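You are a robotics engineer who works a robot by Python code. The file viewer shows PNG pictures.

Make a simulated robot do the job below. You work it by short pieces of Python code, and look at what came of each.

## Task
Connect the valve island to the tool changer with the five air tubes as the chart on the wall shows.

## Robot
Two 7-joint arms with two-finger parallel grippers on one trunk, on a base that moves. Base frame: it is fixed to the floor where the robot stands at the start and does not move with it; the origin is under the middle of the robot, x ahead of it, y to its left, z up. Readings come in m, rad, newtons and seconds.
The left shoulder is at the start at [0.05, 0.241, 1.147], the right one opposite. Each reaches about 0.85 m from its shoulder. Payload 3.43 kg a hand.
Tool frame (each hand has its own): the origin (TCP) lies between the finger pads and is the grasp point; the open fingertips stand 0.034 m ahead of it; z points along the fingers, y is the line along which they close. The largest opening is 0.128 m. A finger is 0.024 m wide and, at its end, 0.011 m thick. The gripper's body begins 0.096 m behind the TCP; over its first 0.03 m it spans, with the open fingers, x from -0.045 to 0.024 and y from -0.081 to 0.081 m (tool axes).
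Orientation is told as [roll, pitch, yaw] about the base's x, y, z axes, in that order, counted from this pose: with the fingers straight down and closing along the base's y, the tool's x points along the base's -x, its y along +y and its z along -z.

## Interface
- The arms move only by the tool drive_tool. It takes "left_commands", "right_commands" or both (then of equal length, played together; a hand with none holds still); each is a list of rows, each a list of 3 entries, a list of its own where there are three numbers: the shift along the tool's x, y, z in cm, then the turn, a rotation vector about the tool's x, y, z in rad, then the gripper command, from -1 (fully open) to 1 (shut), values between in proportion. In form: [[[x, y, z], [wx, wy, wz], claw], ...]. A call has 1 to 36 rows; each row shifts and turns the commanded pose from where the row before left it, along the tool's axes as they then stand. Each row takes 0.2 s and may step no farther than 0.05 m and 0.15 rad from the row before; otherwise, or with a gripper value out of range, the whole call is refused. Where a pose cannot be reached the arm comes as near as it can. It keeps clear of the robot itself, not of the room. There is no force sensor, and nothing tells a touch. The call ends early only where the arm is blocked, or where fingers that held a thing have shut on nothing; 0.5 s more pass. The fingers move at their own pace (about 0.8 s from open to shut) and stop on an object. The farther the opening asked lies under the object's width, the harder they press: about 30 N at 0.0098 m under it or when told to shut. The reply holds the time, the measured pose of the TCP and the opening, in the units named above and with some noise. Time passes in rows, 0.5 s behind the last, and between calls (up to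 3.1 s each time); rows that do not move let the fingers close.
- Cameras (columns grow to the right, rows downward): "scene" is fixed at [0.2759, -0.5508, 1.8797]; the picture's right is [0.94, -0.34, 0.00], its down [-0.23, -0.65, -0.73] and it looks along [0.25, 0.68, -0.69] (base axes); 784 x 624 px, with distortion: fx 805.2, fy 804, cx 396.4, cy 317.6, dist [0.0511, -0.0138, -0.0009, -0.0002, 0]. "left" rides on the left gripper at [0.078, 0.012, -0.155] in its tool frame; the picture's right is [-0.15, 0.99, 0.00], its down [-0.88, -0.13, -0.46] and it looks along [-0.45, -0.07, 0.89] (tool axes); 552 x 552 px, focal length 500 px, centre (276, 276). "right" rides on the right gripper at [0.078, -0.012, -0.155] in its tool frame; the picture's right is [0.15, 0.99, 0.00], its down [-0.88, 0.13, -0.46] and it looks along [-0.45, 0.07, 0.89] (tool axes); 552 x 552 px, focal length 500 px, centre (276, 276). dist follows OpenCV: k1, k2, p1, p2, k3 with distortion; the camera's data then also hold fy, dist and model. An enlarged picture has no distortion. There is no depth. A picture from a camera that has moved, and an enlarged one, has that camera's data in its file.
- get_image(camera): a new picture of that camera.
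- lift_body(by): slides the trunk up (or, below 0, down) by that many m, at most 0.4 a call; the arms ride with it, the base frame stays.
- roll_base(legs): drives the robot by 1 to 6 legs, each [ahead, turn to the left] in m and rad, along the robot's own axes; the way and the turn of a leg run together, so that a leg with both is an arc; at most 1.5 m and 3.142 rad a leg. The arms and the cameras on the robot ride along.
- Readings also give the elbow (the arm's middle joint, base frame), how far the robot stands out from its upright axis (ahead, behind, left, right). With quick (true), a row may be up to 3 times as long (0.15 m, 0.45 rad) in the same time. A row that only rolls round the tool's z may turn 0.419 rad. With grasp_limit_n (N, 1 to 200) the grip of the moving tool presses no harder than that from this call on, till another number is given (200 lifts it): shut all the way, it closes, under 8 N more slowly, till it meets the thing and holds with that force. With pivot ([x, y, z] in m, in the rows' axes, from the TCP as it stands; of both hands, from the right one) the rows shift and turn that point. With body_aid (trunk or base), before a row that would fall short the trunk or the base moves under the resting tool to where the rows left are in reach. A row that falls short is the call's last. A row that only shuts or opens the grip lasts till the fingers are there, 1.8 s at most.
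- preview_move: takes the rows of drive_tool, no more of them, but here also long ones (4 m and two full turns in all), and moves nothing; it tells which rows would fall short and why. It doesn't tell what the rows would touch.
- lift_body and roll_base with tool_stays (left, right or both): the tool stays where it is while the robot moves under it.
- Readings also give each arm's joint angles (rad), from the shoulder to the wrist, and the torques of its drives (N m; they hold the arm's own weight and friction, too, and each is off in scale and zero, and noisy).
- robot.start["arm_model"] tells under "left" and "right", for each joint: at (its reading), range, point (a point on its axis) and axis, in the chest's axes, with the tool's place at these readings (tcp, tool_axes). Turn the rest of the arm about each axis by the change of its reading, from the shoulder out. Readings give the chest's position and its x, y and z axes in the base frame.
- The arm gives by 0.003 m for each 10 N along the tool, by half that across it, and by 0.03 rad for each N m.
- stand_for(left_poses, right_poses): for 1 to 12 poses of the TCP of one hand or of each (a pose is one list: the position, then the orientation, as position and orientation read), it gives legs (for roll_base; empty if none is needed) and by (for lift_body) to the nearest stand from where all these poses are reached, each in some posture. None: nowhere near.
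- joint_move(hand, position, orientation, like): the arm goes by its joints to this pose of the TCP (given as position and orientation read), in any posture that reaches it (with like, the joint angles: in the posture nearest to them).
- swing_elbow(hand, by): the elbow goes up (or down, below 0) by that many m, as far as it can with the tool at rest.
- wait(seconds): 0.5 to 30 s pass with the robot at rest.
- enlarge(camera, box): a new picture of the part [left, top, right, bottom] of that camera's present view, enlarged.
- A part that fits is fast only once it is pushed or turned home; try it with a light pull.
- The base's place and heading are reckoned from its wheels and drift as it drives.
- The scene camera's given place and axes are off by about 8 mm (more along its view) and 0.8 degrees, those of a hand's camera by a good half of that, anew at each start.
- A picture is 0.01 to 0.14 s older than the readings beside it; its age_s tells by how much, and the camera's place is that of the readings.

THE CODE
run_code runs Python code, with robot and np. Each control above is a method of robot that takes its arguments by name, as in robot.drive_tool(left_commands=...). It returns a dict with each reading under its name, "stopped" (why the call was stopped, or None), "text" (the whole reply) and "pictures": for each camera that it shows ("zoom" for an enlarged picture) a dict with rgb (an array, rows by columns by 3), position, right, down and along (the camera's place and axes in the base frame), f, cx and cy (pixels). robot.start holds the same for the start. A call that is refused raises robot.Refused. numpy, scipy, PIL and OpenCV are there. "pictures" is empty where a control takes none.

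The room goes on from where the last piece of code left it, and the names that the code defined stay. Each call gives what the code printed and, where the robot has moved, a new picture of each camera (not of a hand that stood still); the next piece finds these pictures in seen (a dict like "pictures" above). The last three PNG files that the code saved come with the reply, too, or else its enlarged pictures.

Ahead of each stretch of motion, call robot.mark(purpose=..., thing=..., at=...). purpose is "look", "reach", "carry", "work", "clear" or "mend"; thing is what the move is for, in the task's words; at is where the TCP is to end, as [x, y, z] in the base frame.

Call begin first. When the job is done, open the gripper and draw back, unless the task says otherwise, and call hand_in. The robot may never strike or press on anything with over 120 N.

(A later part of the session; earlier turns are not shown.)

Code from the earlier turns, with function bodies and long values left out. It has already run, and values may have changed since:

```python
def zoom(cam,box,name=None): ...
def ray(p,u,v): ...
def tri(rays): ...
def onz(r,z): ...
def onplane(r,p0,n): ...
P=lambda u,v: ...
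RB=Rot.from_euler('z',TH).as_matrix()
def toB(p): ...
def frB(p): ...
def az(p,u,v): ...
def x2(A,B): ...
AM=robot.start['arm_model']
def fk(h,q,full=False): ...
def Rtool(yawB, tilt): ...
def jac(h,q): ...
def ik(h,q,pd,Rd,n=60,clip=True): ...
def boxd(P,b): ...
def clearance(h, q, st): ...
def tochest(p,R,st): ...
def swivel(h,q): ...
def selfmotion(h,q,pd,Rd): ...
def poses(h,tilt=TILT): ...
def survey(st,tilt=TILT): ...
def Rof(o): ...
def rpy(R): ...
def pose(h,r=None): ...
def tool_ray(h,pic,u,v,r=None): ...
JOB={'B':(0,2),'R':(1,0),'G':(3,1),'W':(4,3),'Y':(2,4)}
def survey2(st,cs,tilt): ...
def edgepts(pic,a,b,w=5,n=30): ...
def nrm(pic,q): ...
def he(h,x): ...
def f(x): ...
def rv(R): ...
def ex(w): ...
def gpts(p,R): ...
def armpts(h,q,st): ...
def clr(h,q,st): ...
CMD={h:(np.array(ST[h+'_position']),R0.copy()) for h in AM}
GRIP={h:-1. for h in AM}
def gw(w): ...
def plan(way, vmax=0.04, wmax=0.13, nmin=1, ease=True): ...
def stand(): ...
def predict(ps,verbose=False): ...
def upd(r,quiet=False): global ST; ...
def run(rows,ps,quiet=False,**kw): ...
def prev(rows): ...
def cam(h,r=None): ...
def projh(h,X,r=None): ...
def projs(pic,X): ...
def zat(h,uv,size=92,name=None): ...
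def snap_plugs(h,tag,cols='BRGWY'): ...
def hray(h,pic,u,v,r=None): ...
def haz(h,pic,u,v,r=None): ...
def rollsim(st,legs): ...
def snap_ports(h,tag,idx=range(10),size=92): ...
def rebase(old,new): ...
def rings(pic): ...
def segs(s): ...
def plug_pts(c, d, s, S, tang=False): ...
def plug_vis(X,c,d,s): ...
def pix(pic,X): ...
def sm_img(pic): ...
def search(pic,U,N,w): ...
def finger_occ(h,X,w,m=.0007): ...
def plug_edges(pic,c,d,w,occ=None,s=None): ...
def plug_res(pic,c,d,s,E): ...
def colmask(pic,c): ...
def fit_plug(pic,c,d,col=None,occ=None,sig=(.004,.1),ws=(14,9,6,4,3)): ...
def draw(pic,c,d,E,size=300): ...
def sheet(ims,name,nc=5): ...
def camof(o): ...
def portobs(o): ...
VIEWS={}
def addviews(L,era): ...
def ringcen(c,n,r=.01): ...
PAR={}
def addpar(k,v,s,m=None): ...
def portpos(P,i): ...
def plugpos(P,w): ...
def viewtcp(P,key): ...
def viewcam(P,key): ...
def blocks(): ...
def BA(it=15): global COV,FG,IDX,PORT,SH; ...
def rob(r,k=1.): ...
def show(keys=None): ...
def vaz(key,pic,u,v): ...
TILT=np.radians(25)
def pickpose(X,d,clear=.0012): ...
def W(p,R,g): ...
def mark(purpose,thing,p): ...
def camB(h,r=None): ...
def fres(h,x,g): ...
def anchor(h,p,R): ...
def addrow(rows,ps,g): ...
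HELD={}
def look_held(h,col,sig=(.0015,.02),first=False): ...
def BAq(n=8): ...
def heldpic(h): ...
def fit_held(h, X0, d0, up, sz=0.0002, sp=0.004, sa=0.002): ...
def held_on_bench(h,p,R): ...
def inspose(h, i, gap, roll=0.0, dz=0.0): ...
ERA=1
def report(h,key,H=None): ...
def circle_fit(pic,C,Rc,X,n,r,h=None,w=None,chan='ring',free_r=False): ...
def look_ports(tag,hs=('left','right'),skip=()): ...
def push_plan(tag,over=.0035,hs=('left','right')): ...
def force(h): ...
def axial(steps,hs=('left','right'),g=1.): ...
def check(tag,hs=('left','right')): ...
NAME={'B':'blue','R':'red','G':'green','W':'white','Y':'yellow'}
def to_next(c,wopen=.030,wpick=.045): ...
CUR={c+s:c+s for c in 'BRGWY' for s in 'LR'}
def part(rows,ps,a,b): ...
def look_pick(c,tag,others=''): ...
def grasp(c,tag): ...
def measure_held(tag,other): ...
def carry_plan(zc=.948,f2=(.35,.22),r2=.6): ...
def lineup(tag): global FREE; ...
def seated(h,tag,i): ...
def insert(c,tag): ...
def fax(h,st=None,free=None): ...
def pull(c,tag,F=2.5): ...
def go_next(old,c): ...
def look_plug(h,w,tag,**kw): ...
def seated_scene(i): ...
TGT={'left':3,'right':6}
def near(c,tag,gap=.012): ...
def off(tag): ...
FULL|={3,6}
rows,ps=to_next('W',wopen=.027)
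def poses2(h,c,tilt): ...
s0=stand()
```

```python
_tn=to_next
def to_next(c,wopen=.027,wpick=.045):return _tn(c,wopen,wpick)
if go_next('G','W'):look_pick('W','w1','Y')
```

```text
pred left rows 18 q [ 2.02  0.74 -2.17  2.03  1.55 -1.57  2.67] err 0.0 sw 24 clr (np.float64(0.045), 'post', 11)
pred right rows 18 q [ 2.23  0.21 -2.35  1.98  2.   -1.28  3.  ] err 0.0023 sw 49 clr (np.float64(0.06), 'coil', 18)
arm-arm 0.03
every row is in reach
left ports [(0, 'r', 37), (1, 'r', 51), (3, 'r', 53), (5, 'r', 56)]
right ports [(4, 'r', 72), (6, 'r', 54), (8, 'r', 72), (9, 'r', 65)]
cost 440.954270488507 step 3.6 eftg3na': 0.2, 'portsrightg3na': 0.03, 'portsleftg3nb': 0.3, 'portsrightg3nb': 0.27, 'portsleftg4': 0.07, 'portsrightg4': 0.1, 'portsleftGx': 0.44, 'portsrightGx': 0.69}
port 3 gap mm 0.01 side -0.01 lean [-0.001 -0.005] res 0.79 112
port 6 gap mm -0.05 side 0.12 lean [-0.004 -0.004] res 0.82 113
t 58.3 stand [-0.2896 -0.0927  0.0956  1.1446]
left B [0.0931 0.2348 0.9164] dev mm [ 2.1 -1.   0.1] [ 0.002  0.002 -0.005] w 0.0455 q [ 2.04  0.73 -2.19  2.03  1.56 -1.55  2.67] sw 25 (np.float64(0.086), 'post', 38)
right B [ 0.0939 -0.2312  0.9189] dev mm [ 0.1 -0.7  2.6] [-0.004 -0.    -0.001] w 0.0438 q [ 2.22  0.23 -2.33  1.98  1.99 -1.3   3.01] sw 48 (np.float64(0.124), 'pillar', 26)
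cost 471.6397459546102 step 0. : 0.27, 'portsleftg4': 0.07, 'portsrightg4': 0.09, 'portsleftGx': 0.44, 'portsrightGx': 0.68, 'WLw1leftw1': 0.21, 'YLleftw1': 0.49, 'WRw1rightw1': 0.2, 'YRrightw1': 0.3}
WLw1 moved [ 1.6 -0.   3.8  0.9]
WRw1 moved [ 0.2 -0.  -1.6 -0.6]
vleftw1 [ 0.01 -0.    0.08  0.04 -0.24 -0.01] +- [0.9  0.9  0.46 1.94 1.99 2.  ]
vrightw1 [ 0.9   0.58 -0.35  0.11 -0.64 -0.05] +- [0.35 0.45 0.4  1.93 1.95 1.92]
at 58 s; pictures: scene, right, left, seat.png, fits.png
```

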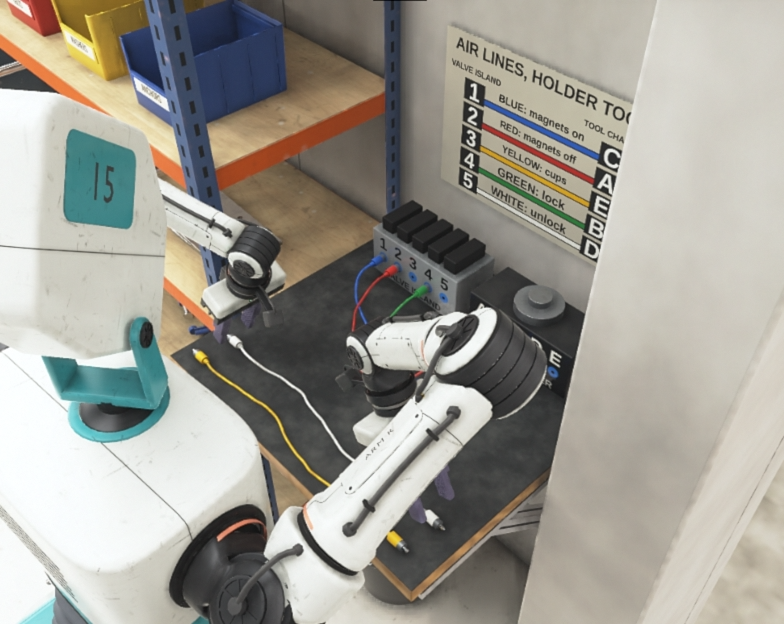

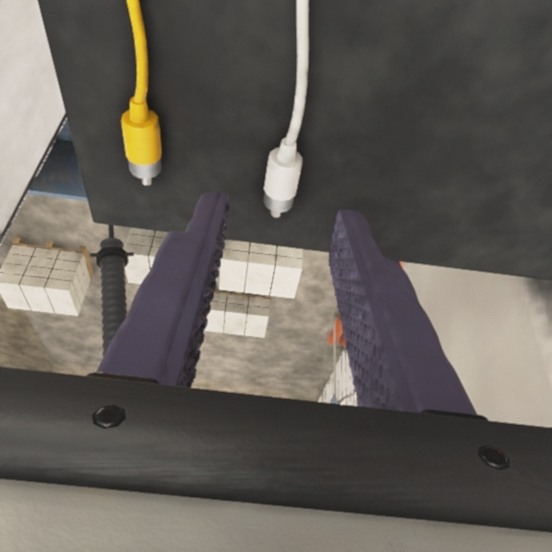

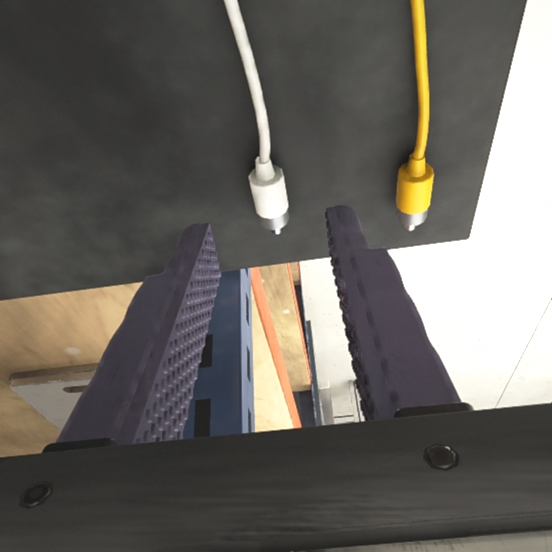

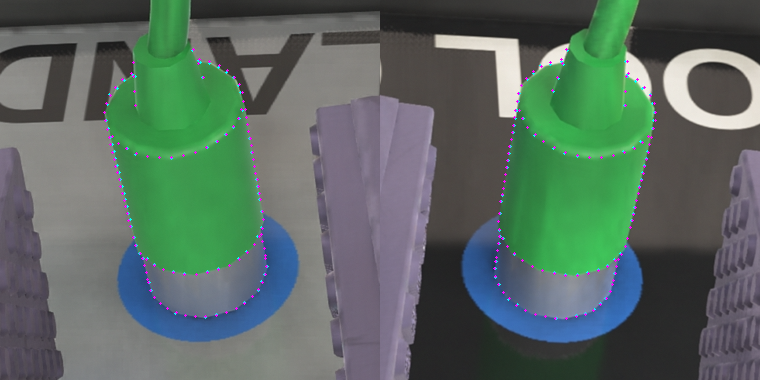

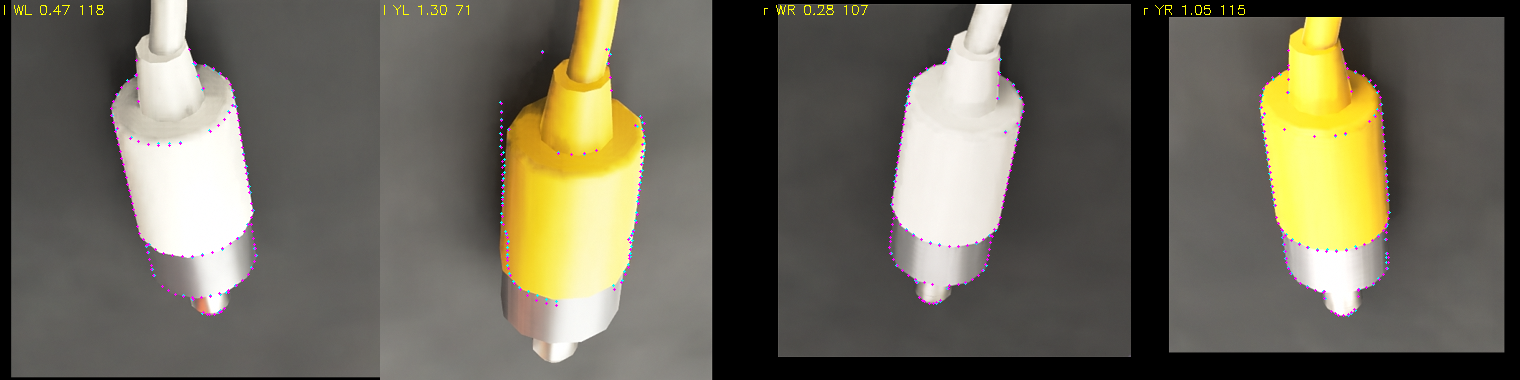

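```python
V=VIEWS[('left','w1')];V['plugs']=[o for o in V['plugs'] if o['what']!='YL'];PAR['YL']=np.array([.030,.274,np.pi/2,0])
cands=[]
for dv in (-.003,0,.003):
    X,d=plugpos(PAR,'YL');o=look_plug('left','YL','w1',X=X+[0,dv,0],d=d);cands.append(o);print(dv,o.get('score'))
o=max(cands,key=lambda o:o.get('score',0));sheet([o['im']],'fits',1);addviews([o],lambda o:ERA);BAq();show(['YL','WLw1','vleftw1','pz'])
def grasp(c,tag,dyaw={}):
    way={}
    for h,s in (('left','L'),('right','R')):
        anchor(h,*viewtcp(PAR,(h,tag)));p,R=pickpose(*plugpos(PAR,CUR[c+s]));way[h]=[W(p+[0,0,.012],R,GRIP[h]),W(p,R,GRIP[h])]
    rows,ps=plan(way,vmax=.015);addrow(rows,ps,1);t=robot.preview_move(**{h+'_commands':rows[h] for h in rows})['text'];print(t)
    if 'every row' not in t:return False
    mark('reach',NAME[c]+' air tube',way['right'][-1][0]);run(rows,ps);return True
if o['score']>80 and grasp('W','w1'):
    measure_held('w2','Y')
    TGT={'left':4,'right':8};ROLL={'left':np.radians(-3),'right':np.radians(-2)}
    rows,ps=carry_plan(zc=.952);Q=predict(ps);prev(rows)
    for h in AM:print(np.array([toB(p) for p,R in ps[h]]).round(3).tolist())
```

```text
-0.003 113
0 104
0.003 104
cost 466.2599861890434 step 7. : 0.27, 'portsleftg4': 0.07, 'portsrightg4': 0.09, 'portsleftGx': 0.44, 'portsrightGx': 0.68, 'WLw1leftw1': 0.22, 'YLleftw1': 0.26, 'WRw1rightw1': 0.2, 'YRrightw1': 0.3}
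YL [  27.59  273.86 1583.93    6.58] +- [0.93 1.02 4.12 4.98]
WLw1 [  92.42  264.6  1579.05    2.63] +- [0.91 1.   3.92 3.95]
vleftw1 [ 0.01 -0.01 -0.07 -0.39 -0.41  0.  ] +- [0.9  0.9  0.41 1.92 1.97 2.  ]
pz [894.31  40.01 856.72] +- [0.29 0.02 0.31]
every row is in reach
t 60.5 stand [-0.2899 -0.0925  0.0956  1.1445]
left B [0.0902 0.2356 0.8858] dev mm [-2.5 -0.  -0.5] [-0.004 -0.007 -0.001] w 0.0139 q [ 1.92  0.75 -2.15  2.02  1.47 -1.55  2.7 ] sw 23 (np.float64(0.084), 'post', 38)
right B [ 0.0935 -0.2302  0.8855] dev mm [-0.5  0.4 -0.8] [-0.003 -0.     0.002] w 0.0136 q [ 2.22  0.13 -2.44  1.97  2.01 -1.15  3.01] sw 55 (np.float64(0.11), 'bench', 36)
cost 486.552290753542 step 0.0 htg4': 0.09, 'portsleftGx': 0.44, 'portsrightGx': 0.68, 'WLw1leftw1': 0.22, 'YLleftw1': 0.26, 'WRw1rightw1': 0.2, 'YRrightw1': 0.29, 'YLleftw2': 0.28, 'YRrightw2': 0.31}
act-cmd [-1.43  0.36 -0.48] [-0.004  -0.0074 -0.001 ]
left held [-13.4    0.02  38.46] [-0.9087  0.0055  0.4175] chg mm [-0.72 -0.19  0.01] [0.006 0.002] res 1.06 56
act-cmd [-0.69  0.18 -0.45] [-0.0027  0.0001  0.0021]
right held [-14.12  -0.08  39.07] [-0.9067 -0.0033  0.4217] chg mm [ 0.39 -0.09 -0.03] [-0.003  0.004] res 0.76 58
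pred left rows 17 q [ 1.73  0.25 -1.9   1.09  1.57 -1.04  0.81] err 0.0 sw 19 clr (np.float64(0.062), 'post', 8)
pred right rows 17 q [ 1.94  0.23 -2.26  1.24  1.72 -0.95  1.05] err 0.0 sw 39 clr (np.float64(0.058), 'pillar', 13)
arm-arm 0.043
preview: every row is in reach
[[0.092, 0.232, 0.903], [0.094, 0.229, 0.919], [0.101, 0.227, 0.928], [0.11, 0.224, 0.936], [0.123, 0.22, 0.942], [0.137, 0.216, 0.946], [0.153, 0.21, 0.949], [0.17, 0.204, 0.951], [0.188, 0.196, 0.952], [0.21, 0.184, 0.952], [0.239, 0.162, 0.952], [0.273, 0.134, 0.951], [0.306, 0.106, 0.95], [0.335, 0.08, 0.949], [0.358, 0.062, 0.948], [0.367, 0.055, 0.937], [0.37, 0.053, 0.924]]
[[0.094, -0.23, 0.903], [0.095, -0.227, 0.919], [0.1, -0.225, 0.928], [0.11, -0.224, 0.936], [0.122, -0.222, 0.942], [0.137, -0.221, 0.946], [0.154, -0.22, 0.949], [0.171, -0.218, 0.951], [0.189, -0.215, 0.952], [0.211, -0.21, 0.952], [0.24, -0.201, 0.952], [0.274, -0.19, 0.951], [0.307, -0.178, 0.95], [0.337, -0.168, 0.949], [0.359, -0.161, 0.948], [0.368, -0.158, 0.937], [0.372, -0.157, 0.924]]
at 61 s; pictures: scene, right, left, fits.png, held.png
```

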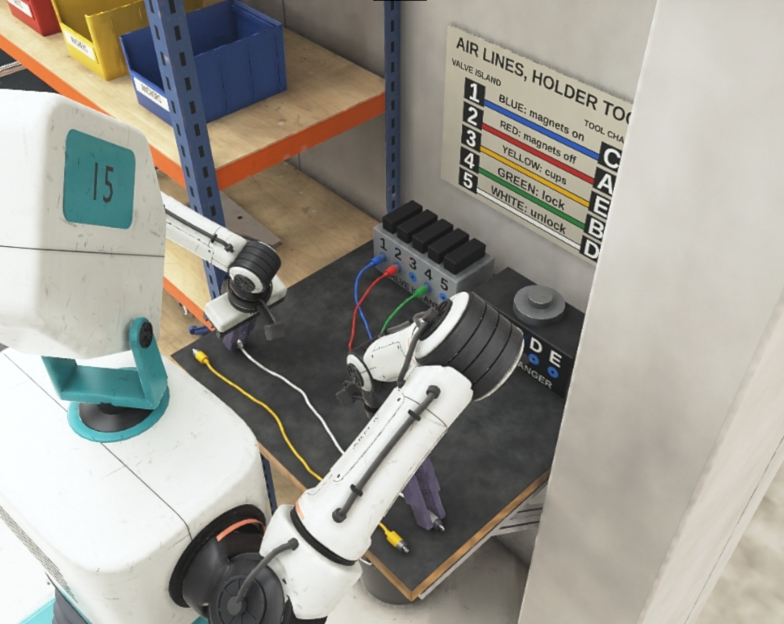

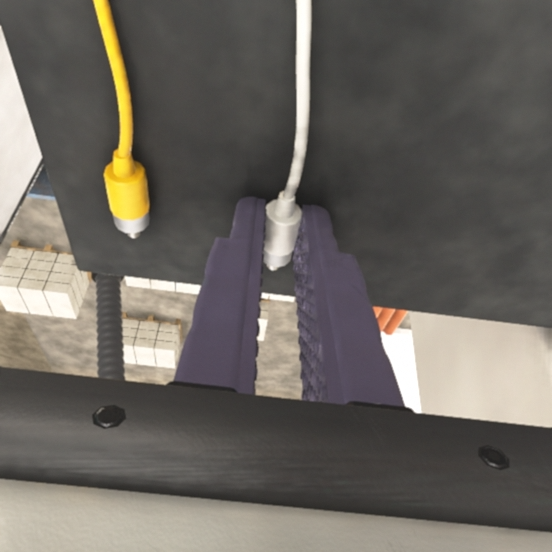

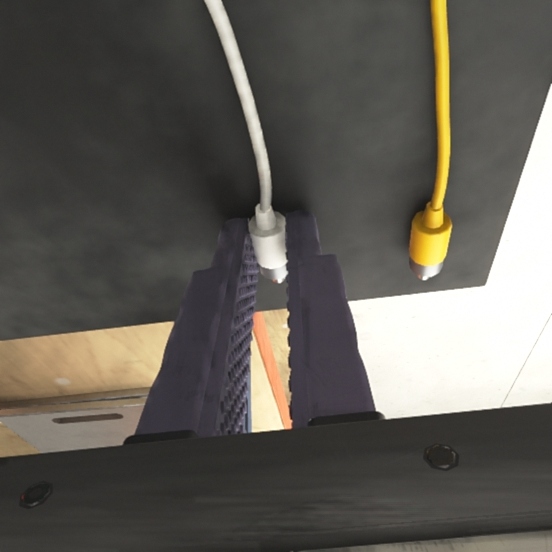

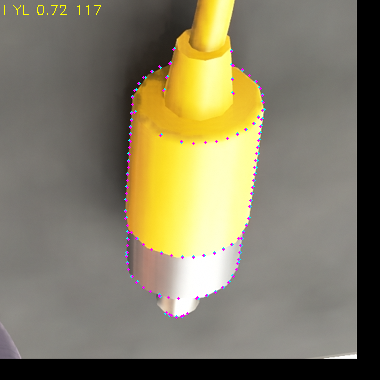

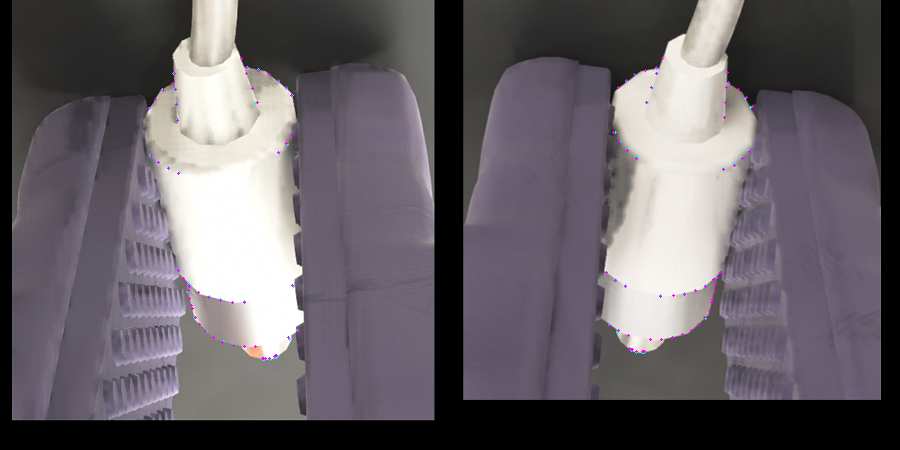

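```python
mark('carry','white air tube',ps['right'][-1][0]);r=run(rows,ps);lineup('w3')
```

```text
t 64.4 stand [-0.2899 -0.0927  0.0956  1.145 ]
left B [0.3685 0.0564 0.926 ] dev mm [-1.9  3.1  2.4] [-0.005 -0.008  0.001] w 0.0139 q [ 1.72  0.27 -1.88  1.11  1.54 -1.04  0.82] sw 17 (np.float64(0.065), 'post', 8)
right B [ 0.3712 -0.1575  0.9213] dev mm [-0.5  0.  -2.4] [-0.    -0.    -0.001] w 0.0137 q [ 1.87  0.27 -2.13  1.24  1.6  -1.02  1.07] sw 32 (np.float64(0.052), 'pillar', 13)
left ports [(2, 'r', 69), (4, 'h', 59), (5, 'r', 42)]
right ports [(5, 'r', 45), (6, 'r', 53), (8, 'h', 49), (9, 'r', 46)]
cost 493.676444738812 step 2.3 htGx': 0.69, 'WLw1leftw1': 0.22, 'YLleftw1': 0.26, 'WRw1rightw1': 0.2, 'YRrightw1': 0.29, 'YLleftw2': 0.28, 'YRrightw2': 0.31, 'portsleftw3': 0.23, 'portsrightw3': 0.67}
left held [-13.39   0.1   38.58] [-0.9124  0.012   0.4091] chg mm [ 0.04  0.08 -0.11] [0.007 0.009] res 0.75 68
left face-port [-16.37   3.11   1.61] tip-port [-6.96  3.12  1.69] dir [1.     0.0009 0.0076]
left face-port [-16.33   3.18   1.5 ] tip-port [-6.92  3.26  1.65] dir [0.9998 0.0079 0.0164]
right held [-14.11  -0.17  39.21] [-0.9079 -0.0095  0.419 ] chg mm [ 0.05 -0.09 -0.13] [-0.006  0.003] res 0.53 63
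right face-port [-14.65   0.78  -2.8 ] tip-port [-5.24  0.78 -2.8 ] dir [1.     0.0001 0.0001]
right face-port [-14.6    0.68  -2.93] tip-port [-5.19  0.63 -2.9 ] dir [ 1.     -0.0061  0.0032]
at 64 s; pictures: scene, right, left, held.png
```

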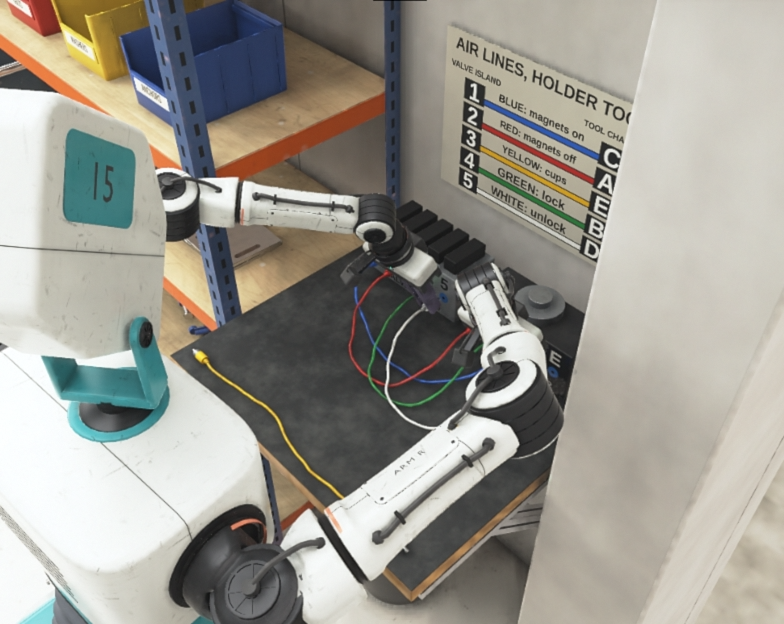

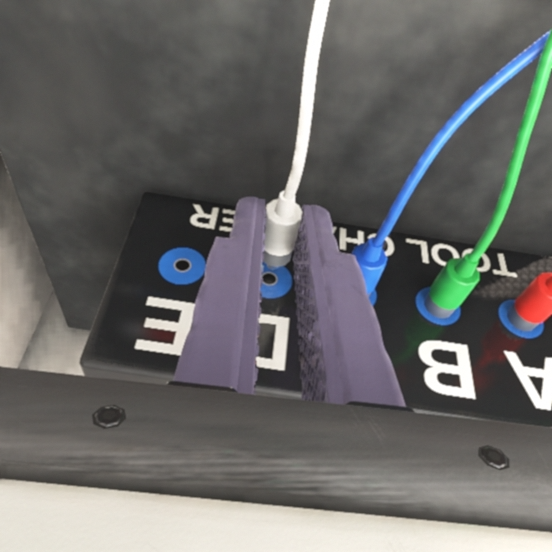

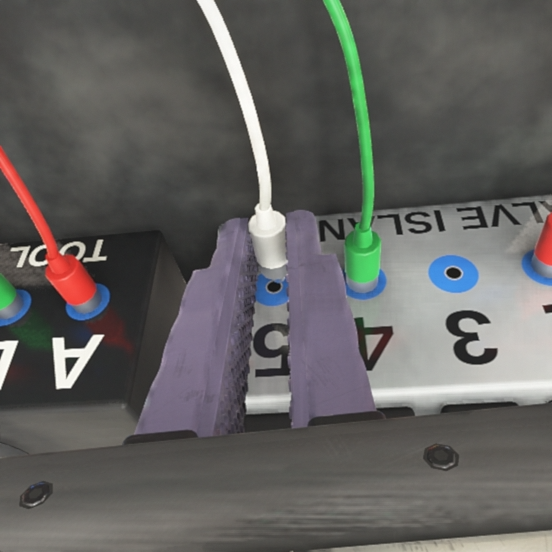

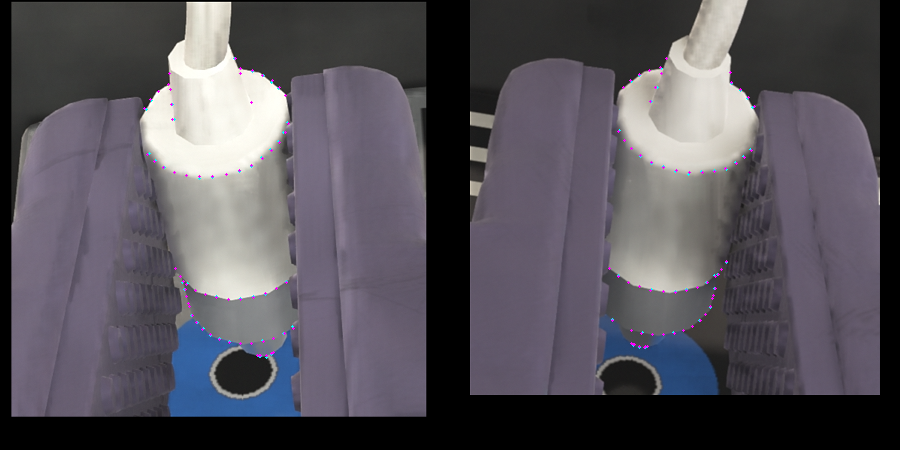

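```python
near('W','w3',gap=.0125)
if off('w3n')<.0018:insert('W','w3n');print([fax(h) for h in AM])
```

```text
t 65.0 stand [-0.2896 -0.0926  0.0956  1.1449]
left B [0.3718 0.052  0.9248] dev mm [-0.9 -1.4  1.4] [-0.    -0.     0.001] w 0.0139 q [ 1.71  0.25 -1.88  1.08  1.55 -1.04  0.82] sw 17 (np.float64(0.067), 'post', 8)
right B [ 0.3738 -0.1577  0.9242] dev mm [-0.4 -0.3  0.4] [-0.001  0.    -0.003] w 0.0137 q [ 1.87  0.27 -2.13  1.22  1.61 -1.03  1.05] sw 32 (np.float64(0.051), 'pillar', 13)
left ports [(2, 'r', 71), (3, 'r', 34), (5, 'r', 41), (6, 'r', 39)]
right ports [(5, 'r', 52), (6, 'r', 48), (8, 'h', 39), (9, 'r', 46)]
cost 503.64934128566904 step 8 0.26, 'WRw1rightw1': 0.2, 'YRrightw1': 0.29, 'YLleftw2': 0.28, 'YRrightw2': 0.31, 'portsleftw3': 0.26, 'portsrightw3': 0.66, 'portsleftw3n': 0.55, 'portsrightw3n': 0.61}
left held [-13.4    0.12  38.56] [-0.9123  0.0125  0.4094] chg mm [ 0.05  0.1  -0.09] [0.007 0.009] res 0.82 68
left face-port [-13.03  -0.99   0.65] tip-port [-3.62 -0.94  0.72] dir [1.     0.0048 0.0077]
left face-port [-12.98  -0.89   0.56] tip-port [-3.57 -0.78  0.71] dir [0.9998 0.0122 0.0161]
right held [-14.13  -0.15  39.2 ] [-0.9092 -0.0091  0.4162] chg mm [ 0.07 -0.07 -0.1 ] [-0.006  0.006] res 0.55 65
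right face-port [-12.89   0.42   0.55] tip-port [-3.48  0.4   0.55] dir [ 1.     -0.0025  0.0001]
right face-port [-12.82   0.35   0.45] tip-port [-3.41  0.27  0.51] dir [ 0.9999 -0.0081  0.0063]
left ports [(2, 'r', 72), (5, 'r', 53)]
right ports [(5, 'r', 43), (6, 'r', 52), (9, 'r', 52)]
cost 508.1843513031101 step 6. Lleftw2': 0.28, 'YRrightw2': 0.31, 'portsleftw3': 0.25, 'portsrightw3': 0.67, 'portsleftw3n': 0.56, 'portsrightw3n': 0.61, 'portsleftw3na': 0.06, 'portsrightw3na': 0.46}
left face-port [-3.88 -0.29 -0.52] tip-port [ 5.53 -0.25 -0.56] dir [ 1.      0.0043 -0.0042]
force [ 9.9 -1.  -0.8]
right face-port [-4.02  0.14 -0.36] tip-port [ 5.39  0.13 -0.48] dir [ 0.9999 -0.0015 -0.012 ]
force [8.7 0.1 0.4]
t 67.9 stand [-0.2944 -0.0927  0.0976  1.1458]
left B [0.3865 0.0531 0.923 ] dev mm [-10.8  -0.4  -0.4] [ 0.002  0.027 -0.003] w 0.0139 q [ 1.67  0.17 -1.84  0.89  1.6  -1.08  0.68] sw 15 (np.float64(0.059), 'coil', 26)
right B [ 0.3882 -0.1577  0.9246] dev mm [-10.5  -0.6   0.8] [-0.002  0.023  0.002] w 0.0137 q [ 1.82  0.22 -2.09  1.08  1.66 -1.06  0.94] sw 30 (np.float64(0.05), 'pillar', 13)
left ports [(2, 'r', 72), (3, 'r', 34), (5, 'r', 53)]
right ports [(6, 'r', 52), (9, 'r', 53)]
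cost 512.5343737130678 step 1. ': 0.29, 'portsrightw3': 0.67, 'portsleftw3n': 0.54, 'portsrightw3n': 0.61, 'portsleftw3na': 0.06, 'portsrightw3na': 0.46, 'portsleftw3nb': 0.51, 'portsrightw3nb': 0.05}
left held [-13.25  -0.04  38.58] [-0.9092  0.0028  0.4163] chg mm [-0.09 -0.06 -0.17] [-0.003  0.001] res 0.78 57
left face-port [ 0.81 -0.27 -0.64] tip-port [10.22 -0.27 -0.8 ] dir [ 0.9998 -0.0006 -0.0177]
force [21.8 -1.9 -2.1]
right held [-13.98  -0.1   39.23] [-0.9059 -0.0051  0.4234] chg mm [-0.06 -0.02 -0.2 ] [-0.002 -0.002] res 0.7 58
right face-port [ 0.79  0.12 -0.6 ] tip-port [10.2   0.1  -0.83] dir [ 0.9997 -0.0023 -0.0248]
force [18.5  1.1 -0.9]
[21.14265994004653, 18.239189030340267]
at 68 s; pictures: scene, right, left, held.png
```

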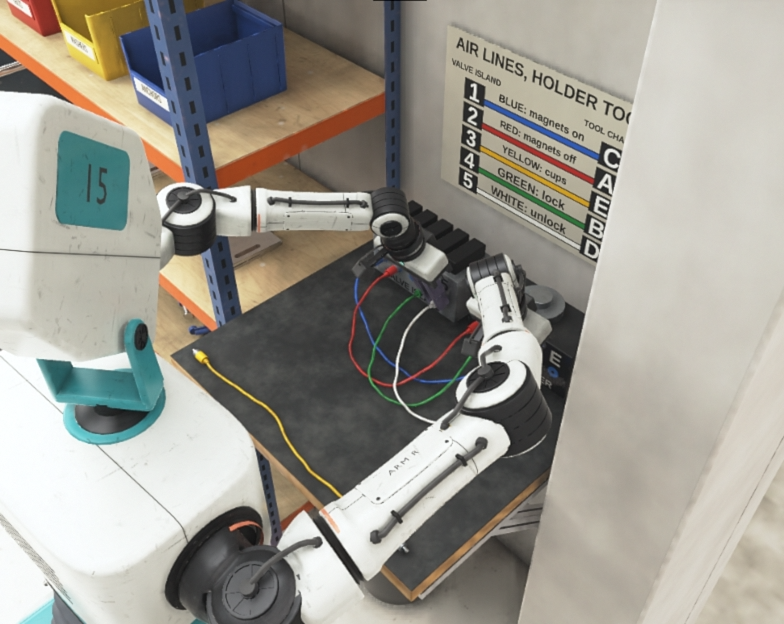

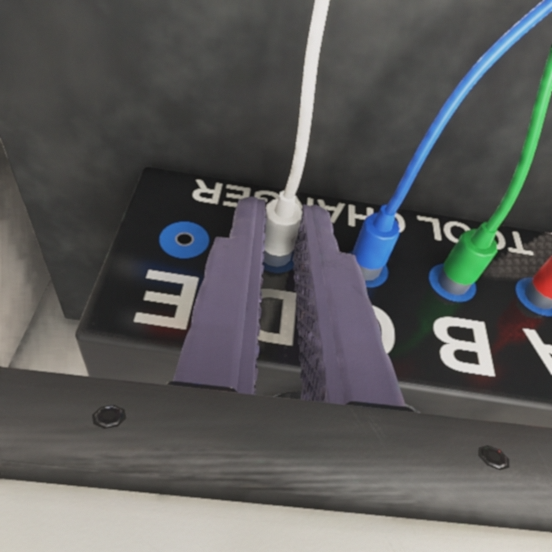

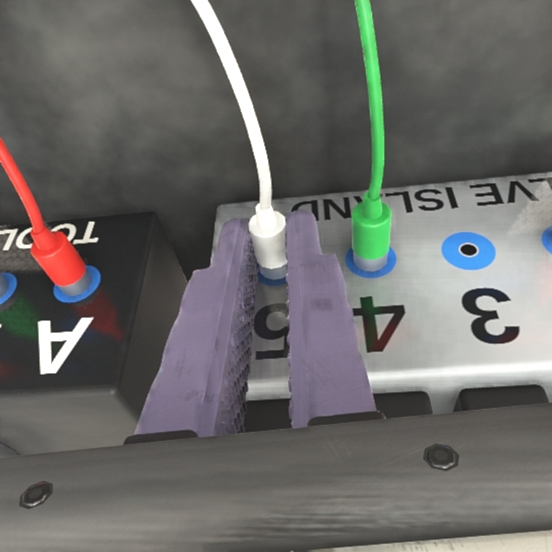

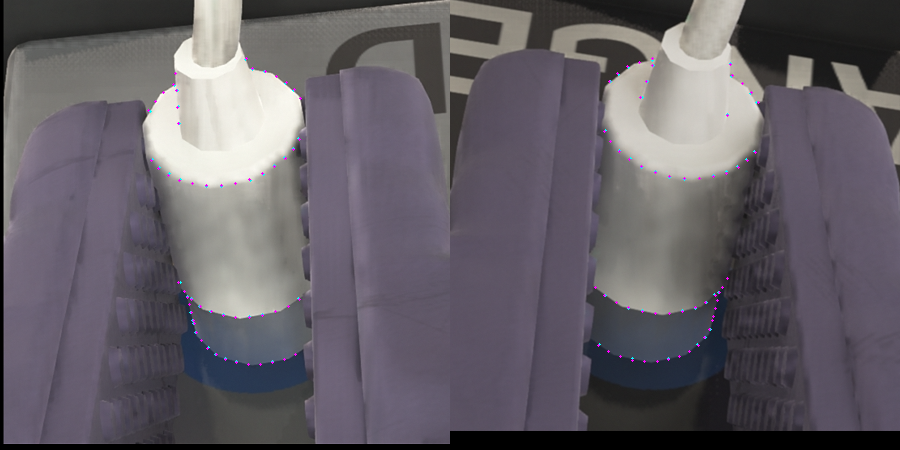

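```python
def pull(c,tag,F=2.8):
    d={h:float(np.clip((fax(h)+F)/{'left':1.8,'right':1.42}[h],8,15.5))/1000 for h in AM};print('back',d)
    rows,ps=axial({h:[-d[h]*.4,-d[h]*.35,-d[h]*.25] for h in AM});mark('work',NAME[c]+' air tube',ps['right'][-1][0]);run(rows,ps);check(tag);print('axial N',[fax(h) for h in AM])
pull('W','w4');FULL|={4,8}
rows,ps=to_next('Y');Q=predict(ps)
r2={h:rows[h]+[[[float(v) for v in np.array([0,0,-3.])@ps[h][-1][1]],[0,0,0],rows[h][-1][2]]] for h in rows};prev(r2)
```

```text
back {'left': 0.013301477744470295, 'right': 0.014816330303056527}
t 68.7 stand [-0.2885 -0.0919  0.0976  1.1452]
left B [0.3859 0.0543 0.9228] dev mm [ 2.   1.  -0.6] [-0.002  0.001 -0.003] w 0.0139 q [ 1.7   0.21 -1.88  0.99  1.58 -1.03  0.75] sw 18 (np.float64(0.062), 'coil', 26)
right B [ 0.387  -0.1566  0.9232] dev mm [ 3.2  0.7 -0.6] [ 0.006 -0.005  0.01 ] w 0.0137 q [ 1.86  0.25 -2.13  1.16  1.63 -1.01  1.  ] sw 32 (np.float64(0.048), 'pillar', 13)
left ports [(2, 'r', 71), (5, 'r', 51)]
right ports [(5, 'r', 39), (6, 'r', 54), (9, 'r', 58)]
cost 516.0872006159129 step 6. n': 0.54, 'portsrightw3n': 0.61, 'portsleftw3na': 0.06, 'portsrightw3na': 0.45, 'portsleftw3nb': 0.51, 'portsrightw3nb': 0.05, 'portsleftw4': 0.02, 'portsrightw4': 0.28}
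left held [-13.32  -0.07  38.58] [-0.9106  0.0031  0.4133] chg mm [-0.02 -0.09 -0.14] [-0.002  0.005] res 0.59 57
left face-port [ 0.8  -0.2  -0.68] tip-port [10.21 -0.21 -0.57] dir [ 0.9999 -0.001   0.0115]
force [-0.4 -0.  -2.7]
right held [-14.09  -0.09  39.27] [-0.9076 -0.0042  0.4197] chg mm [ 0.05 -0.01 -0.19] [-0.001  0.002] res 0.75 58
right face-port [ 1.    0.06 -0.71] tip-port [10.41  0.11 -0.65] dir [1.     0.0045 0.0072]
force [-6.6 -3.1  3.2]
axial N [-1.9168139563831346, -5.548659605000434]
pred left rows 18 q [ 2.06  0.88 -2.18  2.28  1.52 -1.62  2.8 ] err 0.0 sw 21 clr (np.float64(0.061), 'post', 8)
pred right rows 18 q [ 2.49 -0.05 -2.47  2.17  2.28 -0.96  3.  ] err 0.0 sw 70 clr (np.float64(0.049), 'pillar', 13)
arm-arm 0.042
preview: every row is in reach
at 69 s; pictures: scene, held.png
```

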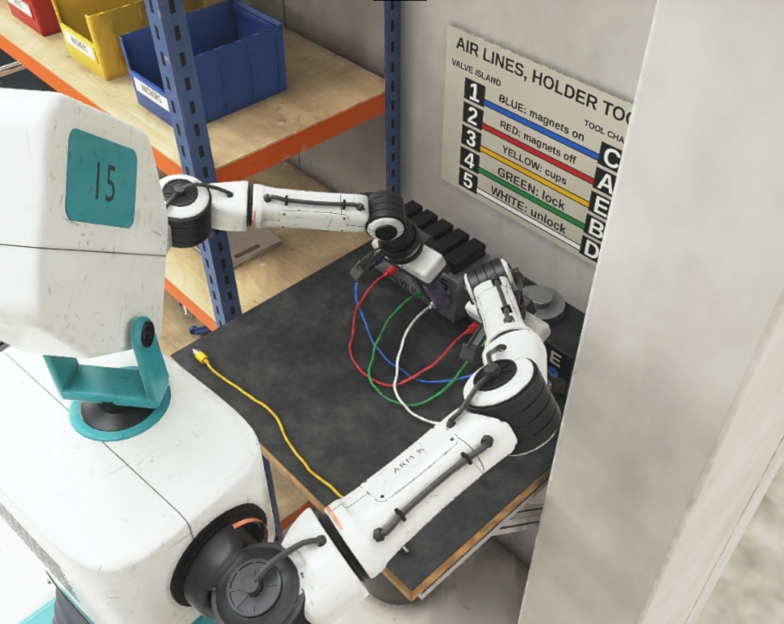

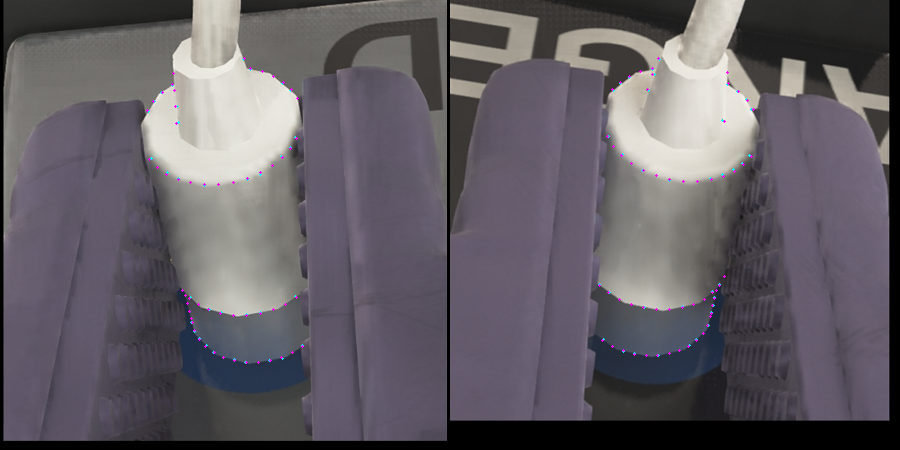

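```python
if go_next('W','Y'):look_pick('Y','y1','')
```

```text
pred left rows 18 q [ 2.06  0.88 -2.18  2.28  1.52 -1.62  2.8 ] err 0.0 sw 21 clr (np.float64(0.061), 'post', 8)
pred right rows 18 q [ 2.49 -0.05 -2.47  2.17  2.28 -0.96  3.  ] err 0.0 sw 70 clr (np.float64(0.049), 'pillar', 13)
arm-arm 0.042
every row is in reach
left ports [(1, 'r', 44), (2, 'r', 71), (4, 'r', 52), (5, 'r', 54), (6, 'r', 51)]
right ports [(5, 'r', 51), (6, 'r', 54), (8, 'r', 49)]
cost 523.7691447039376 step 1. w3na': 0.06, 'portsrightw3na': 0.43, 'portsleftw3nb': 0.54, 'portsrightw3nb': 0.05, 'portsleftw4': 0.03, 'portsrightw4': 0.26, 'portsleftWx': 0.48, 'portsrightWx': 0.56}
port 4 gap mm 0.21 side 0.0 lean [-0.004  0.005] res 0.76 101
port 8 gap mm -0.01 side -0.15 lean [ 0.009 -0.005] res 0.53 102
t 73.9 stand [-0.2893 -0.0923  0.0976  1.1456]
left B [0.0283 0.2454 0.9149] dev mm [ 1.4  1.  -1.4] [ 0.001  0.005 -0.002] w 0.0458 q [ 2.04  0.89 -2.16  2.27  1.51 -1.64  2.78] sw 20 (np.float64(0.096), 'post', 18)
right B [ 0.032  -0.2238  0.9173] dev mm [ 0.5 -2.6  1. ] [-0.002  0.003  0.006] w 0.0459 q [ 2.48 -0.03 -2.47  2.17  2.26 -0.99  3.01] sw 68 (np.float64(0.143), 'bench', 36)
cost 538.6120711085932 step 1. tsleftw3nb': 0.54, 'portsrightw3nb': 0.05, 'portsleftw4': 0.03, 'portsrightw4': 0.26, 'portsleftWx': 0.48, 'portsrightWx': 0.56, 'YLy1lefty1': 0.26, 'YRy1righty1': 0.28}
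YLy1 moved [ 0.2 -0.8 -2.7 -2.3]
YRy1 moved [ 0.7  0.3  7.  -3.2]
vlefty1 [-0.    0.    0.42  0.34  0.01  0.  ] +- [0.9  0.9  0.53 1.93 2.   2.  ]
vrighty1 [-0.   -0.    0.44 -0.47 -0.01 -0.  ] +- [0.9  0.9  0.53 1.94 2.   2.  ]
at 74 s; pictures: scene, right, left, seat.png, fits.png
```

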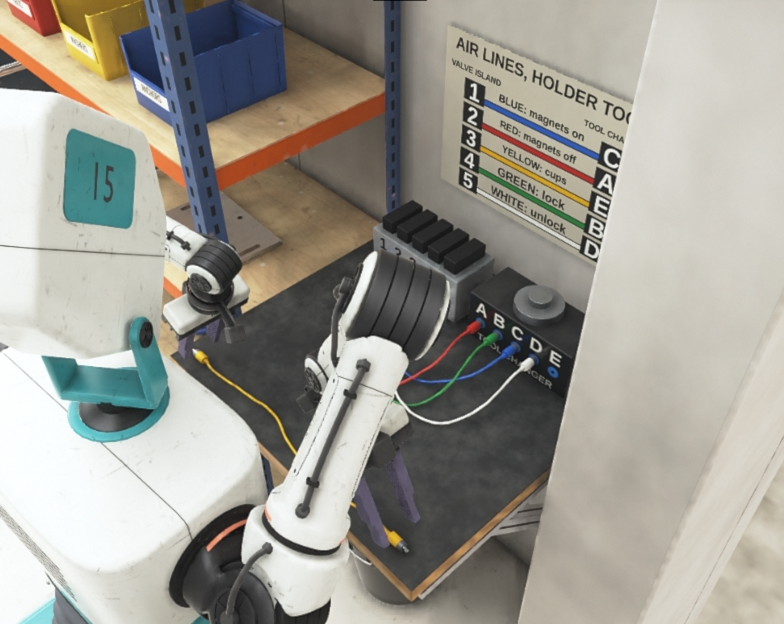

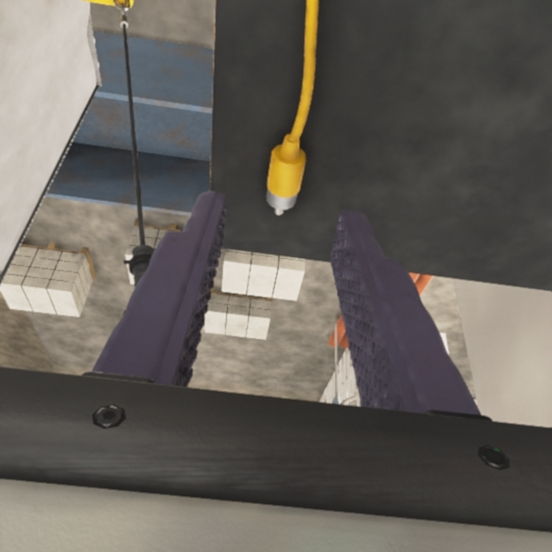

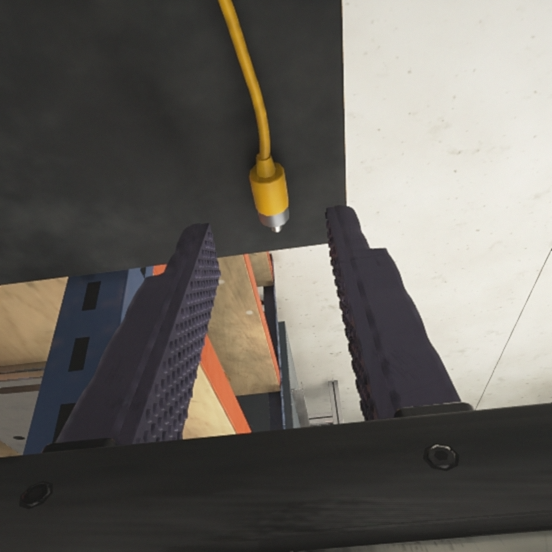

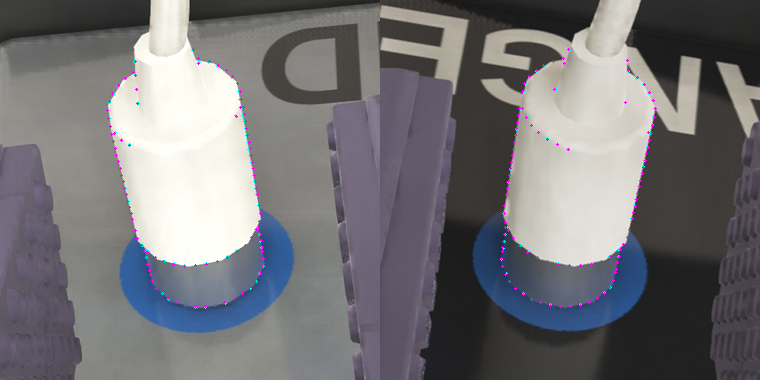

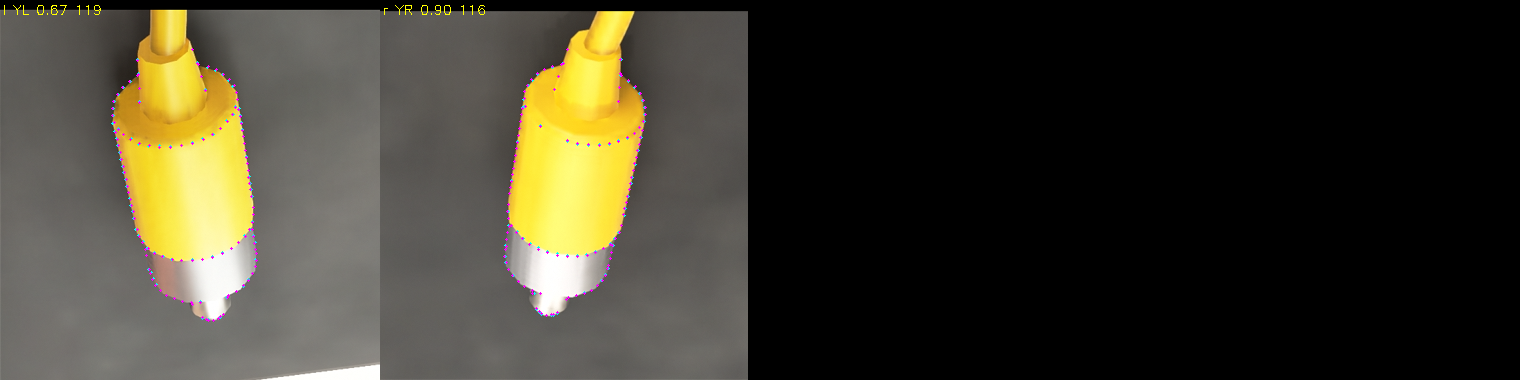

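```python
if grasp('Y','y1'):
    measure_held('y2','')
    TGT={'left':2,'right':9};ROLL={'left':np.radians(2),'right':np.radians(-10)}
    rows,ps=carry_plan(zc=.952);Q=predict(ps);prev(rows)
    for h in AM:print(np.array([toB(p) for p,R in ps[h]]).round(3).tolist())
```

```text
every row is in reach
t 75.7 stand [-0.2903 -0.0921  0.0976  1.1467]
left B [0.027  0.2448 0.8881] dev mm [-0.1  1.2  1.8] [-0.004 -0.001  0.001] w 0.0137 q [ 1.97  0.87 -2.19  2.26  1.43 -1.58  2.82] sw 21 (np.float64(0.098), 'post', 18)
right B [ 0.0318 -0.2224  0.8857] dev mm [-0.3 -1.4 -0.5] [ 0.009 -0.006  0.001] w 0.0138 q [ 2.44 -0.15 -2.54  2.15  2.27 -0.84  3.01] sw 74 (np.float64(0.111), 'bench', 32)
act-cmd [-0.09  1.22  1.81] [-0.0043 -0.001   0.0012]
left held [-14.65  -0.18  40.2 ] [-0.9094 -0.0049  0.4158] chg mm [ 1.14 -0.21 -0.01] [-0.005  0.003] res 1.0 62
act-cmd [-0.27 -1.43 -0.51] [ 0.0094 -0.0062  0.0009]
right held [-14.58  -0.15  38.93] [-0.9112 -0.0045  0.412 ] chg mm [ 0.39  0.04 -0.04] [-0.005  0.002] res 0.69 67
pred left rows 17 q [ 1.76  0.37 -1.96  1.14  1.55 -1.05  0.74] err 0.0 sw 21 clr (np.float64(0.052), 'post', 11)
pred right rows 17 q [ 2.02  0.15 -2.46  1.24  1.84 -0.92  0.99] err 0.0 sw 52 clr (np.float64(0.055), 'pillar', 18)
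arm-arm 0.068
preview: every row is in reach
[[0.027, 0.242, 0.903], [0.029, 0.24, 0.919], [0.036, 0.239, 0.928], [0.048, 0.238, 0.936], [0.064, 0.236, 0.942], [0.083, 0.233, 0.947], [0.104, 0.23, 0.95], [0.126, 0.225, 0.951], [0.147, 0.218, 0.952], [0.175, 0.208, 0.952], [0.211, 0.194, 0.952], [0.252, 0.178, 0.951], [0.293, 0.161, 0.95], [0.328, 0.147, 0.949], [0.354, 0.136, 0.948], [0.364, 0.132, 0.938], [0.368, 0.131, 0.925]]
[[0.032, -0.221, 0.903], [0.033, -0.22, 0.919], [0.039, -0.219, 0.928], [0.051, -0.218, 0.936], [0.067, -0.218, 0.942], [0.086, -0.217, 0.947], [0.107, -0.217, 0.95], [0.13, -0.216, 0.951], [0.152, -0.215, 0.952], [0.18, -0.213, 0.952], [0.217, -0.209, 0.952], [0.257, -0.205, 0.951], [0.298, -0.201, 0.95], [0.333, -0.197, 0.949], [0.359, -0.195, 0.948], [0.369, -0.194, 0.938], [0.372, -0.193, 0.923]]
at 76 s; pictures: scene, right, left, held.png
```

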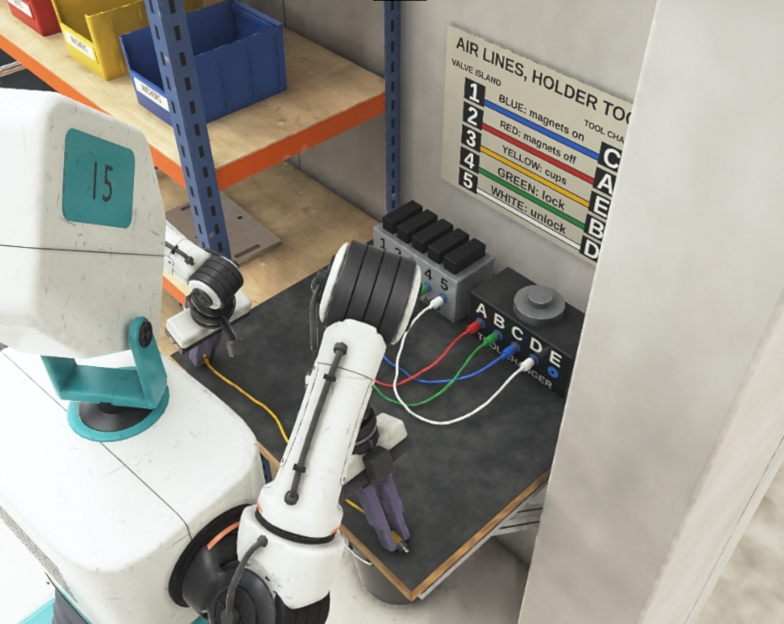

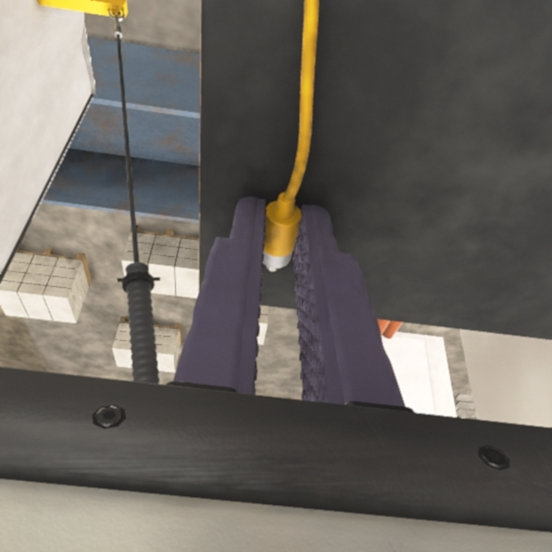

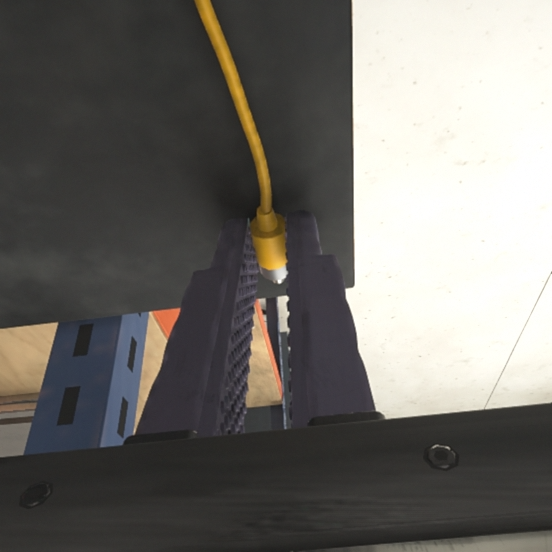

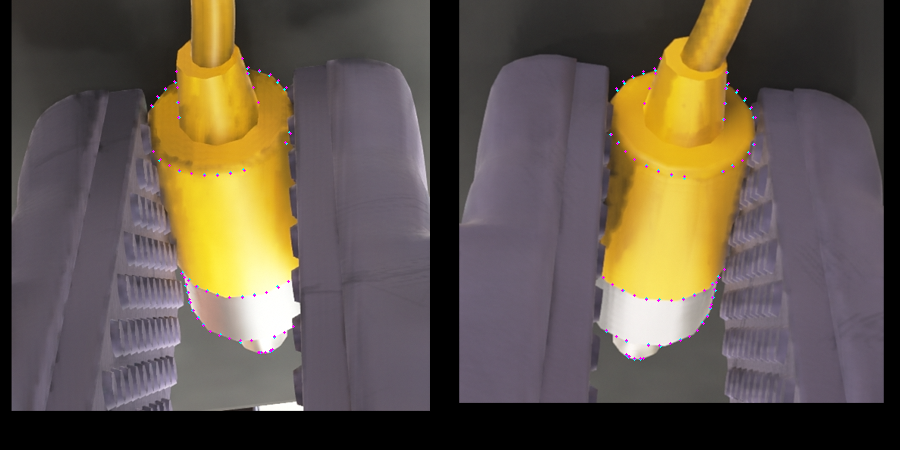

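```python
way={}
for h in AM:
    p0,Rp=toB(CMD[h][0]),RB.T@CMD[h][1];p,R=inspose(h,TGT[h],.015,ROLL[h]);w=rv(R@Rp.T)
    p2=p0+(p-p0)*[.35,.18,0];p2[2]=.985;p3=p+[-.035,0,0]+(p0-p)*[0,.08,0];p3[2]=.98
    way[h]=[W(p0+[0,0,.028]+(p-p0)*[0,.03,0],ex(w*.05)@Rp,1),W(p2,ex(w*.55)@Rp,1),W(p3,ex(w*.96)@Rp,1),W(p,R,1)]
rows,ps=plan(way);Q=predict(ps);t=robot.preview_move(**{h+'_commands':rows[h] for h in rows})['text'];print(t)
if 'every row' in t and min(clr(h,q,stand())[0] for h in AM for q in Q[h])>.035:
    mark('carry','yellow air tube',ps['right'][-1][0]);r=run(rows,ps);lineup('y3')
```

```text
pred left rows 16 q [ 1.75  0.37 -1.94  1.14  1.54 -1.06  0.73] err 0.0 sw 20 clr (np.float64(0.053), 'post', 11)
pred right rows 16 q [ 2.01  0.16 -2.44  1.24  1.82 -0.94  1.  ] err 0.0 sw 50 clr (np.float64(0.055), 'pillar', 28)
arm-arm 0.068
every row is in reach
t 79.4 stand [-0.2898 -0.0922  0.0976  1.1468]
left B [0.3684 0.1305 0.9256] dev mm [ 0.7 -0.   0.9] [ 0.001 -0.003  0.001] w 0.0137 q [ 1.75  0.38 -1.93  1.15  1.53 -1.06  0.74] sw 19 (np.float64(0.053), 'post', 10)
right B [ 0.3757 -0.1939  0.9224] dev mm [ 3.6 -0.6 -0.9] [0.002 0.    0.002] w 0.0138 q [ 1.88  0.27 -2.16  1.23  1.57 -1.11  1.02] sw 33 (np.float64(0.048), 'pillar', 13)
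left ports [(0, 'r', 54), (2, 'h', 36), (4, 'r', 50)]
right ports [(6, 'r', 45), (7, 'r', 50), (9, 'h', 51)]
cost 545.5449561659624 step 5. 'portsleftw4': 0.03, 'portsrightw4': 0.25, 'portsleftWx': 0.49, 'portsrightWx': 0.56, 'YLy1lefty1': 0.26, 'YRy1righty1': 0.28, 'portslefty3': 0.29, 'portsrighty3': 0.49}
left held [-14.66  -0.06  40.31] [-0.912   0.0021  0.4102] chg mm [ 0.05  0.12 -0.09] [0.007 0.006] res 0.79 66
left face-port [-15.22   0.44   0.93] tip-port [-5.81  0.44  0.96] dir [1.     0.0008 0.0031]
left face-port [-15.17   0.56   0.84] tip-port [-5.76  0.63  0.93] dir [0.9999 0.0076 0.0095]
right held [-14.59  -0.3   39.08] [-0.9108 -0.0104  0.4128] chg mm [ 0.07 -0.15 -0.13] [-0.006 -0.001] res 1.03 73
right face-port [-12.85  -0.79  -1.18] tip-port [-3.44 -0.78 -1.18] dir [ 1.      0.0009 -0.0004]
right face-port [-12.78  -0.96  -1.28] tip-port [-3.36 -1.01 -1.29] dir [ 1.     -0.0052 -0.0003]
at 79 s; pictures: scene, right, left, held.png
```

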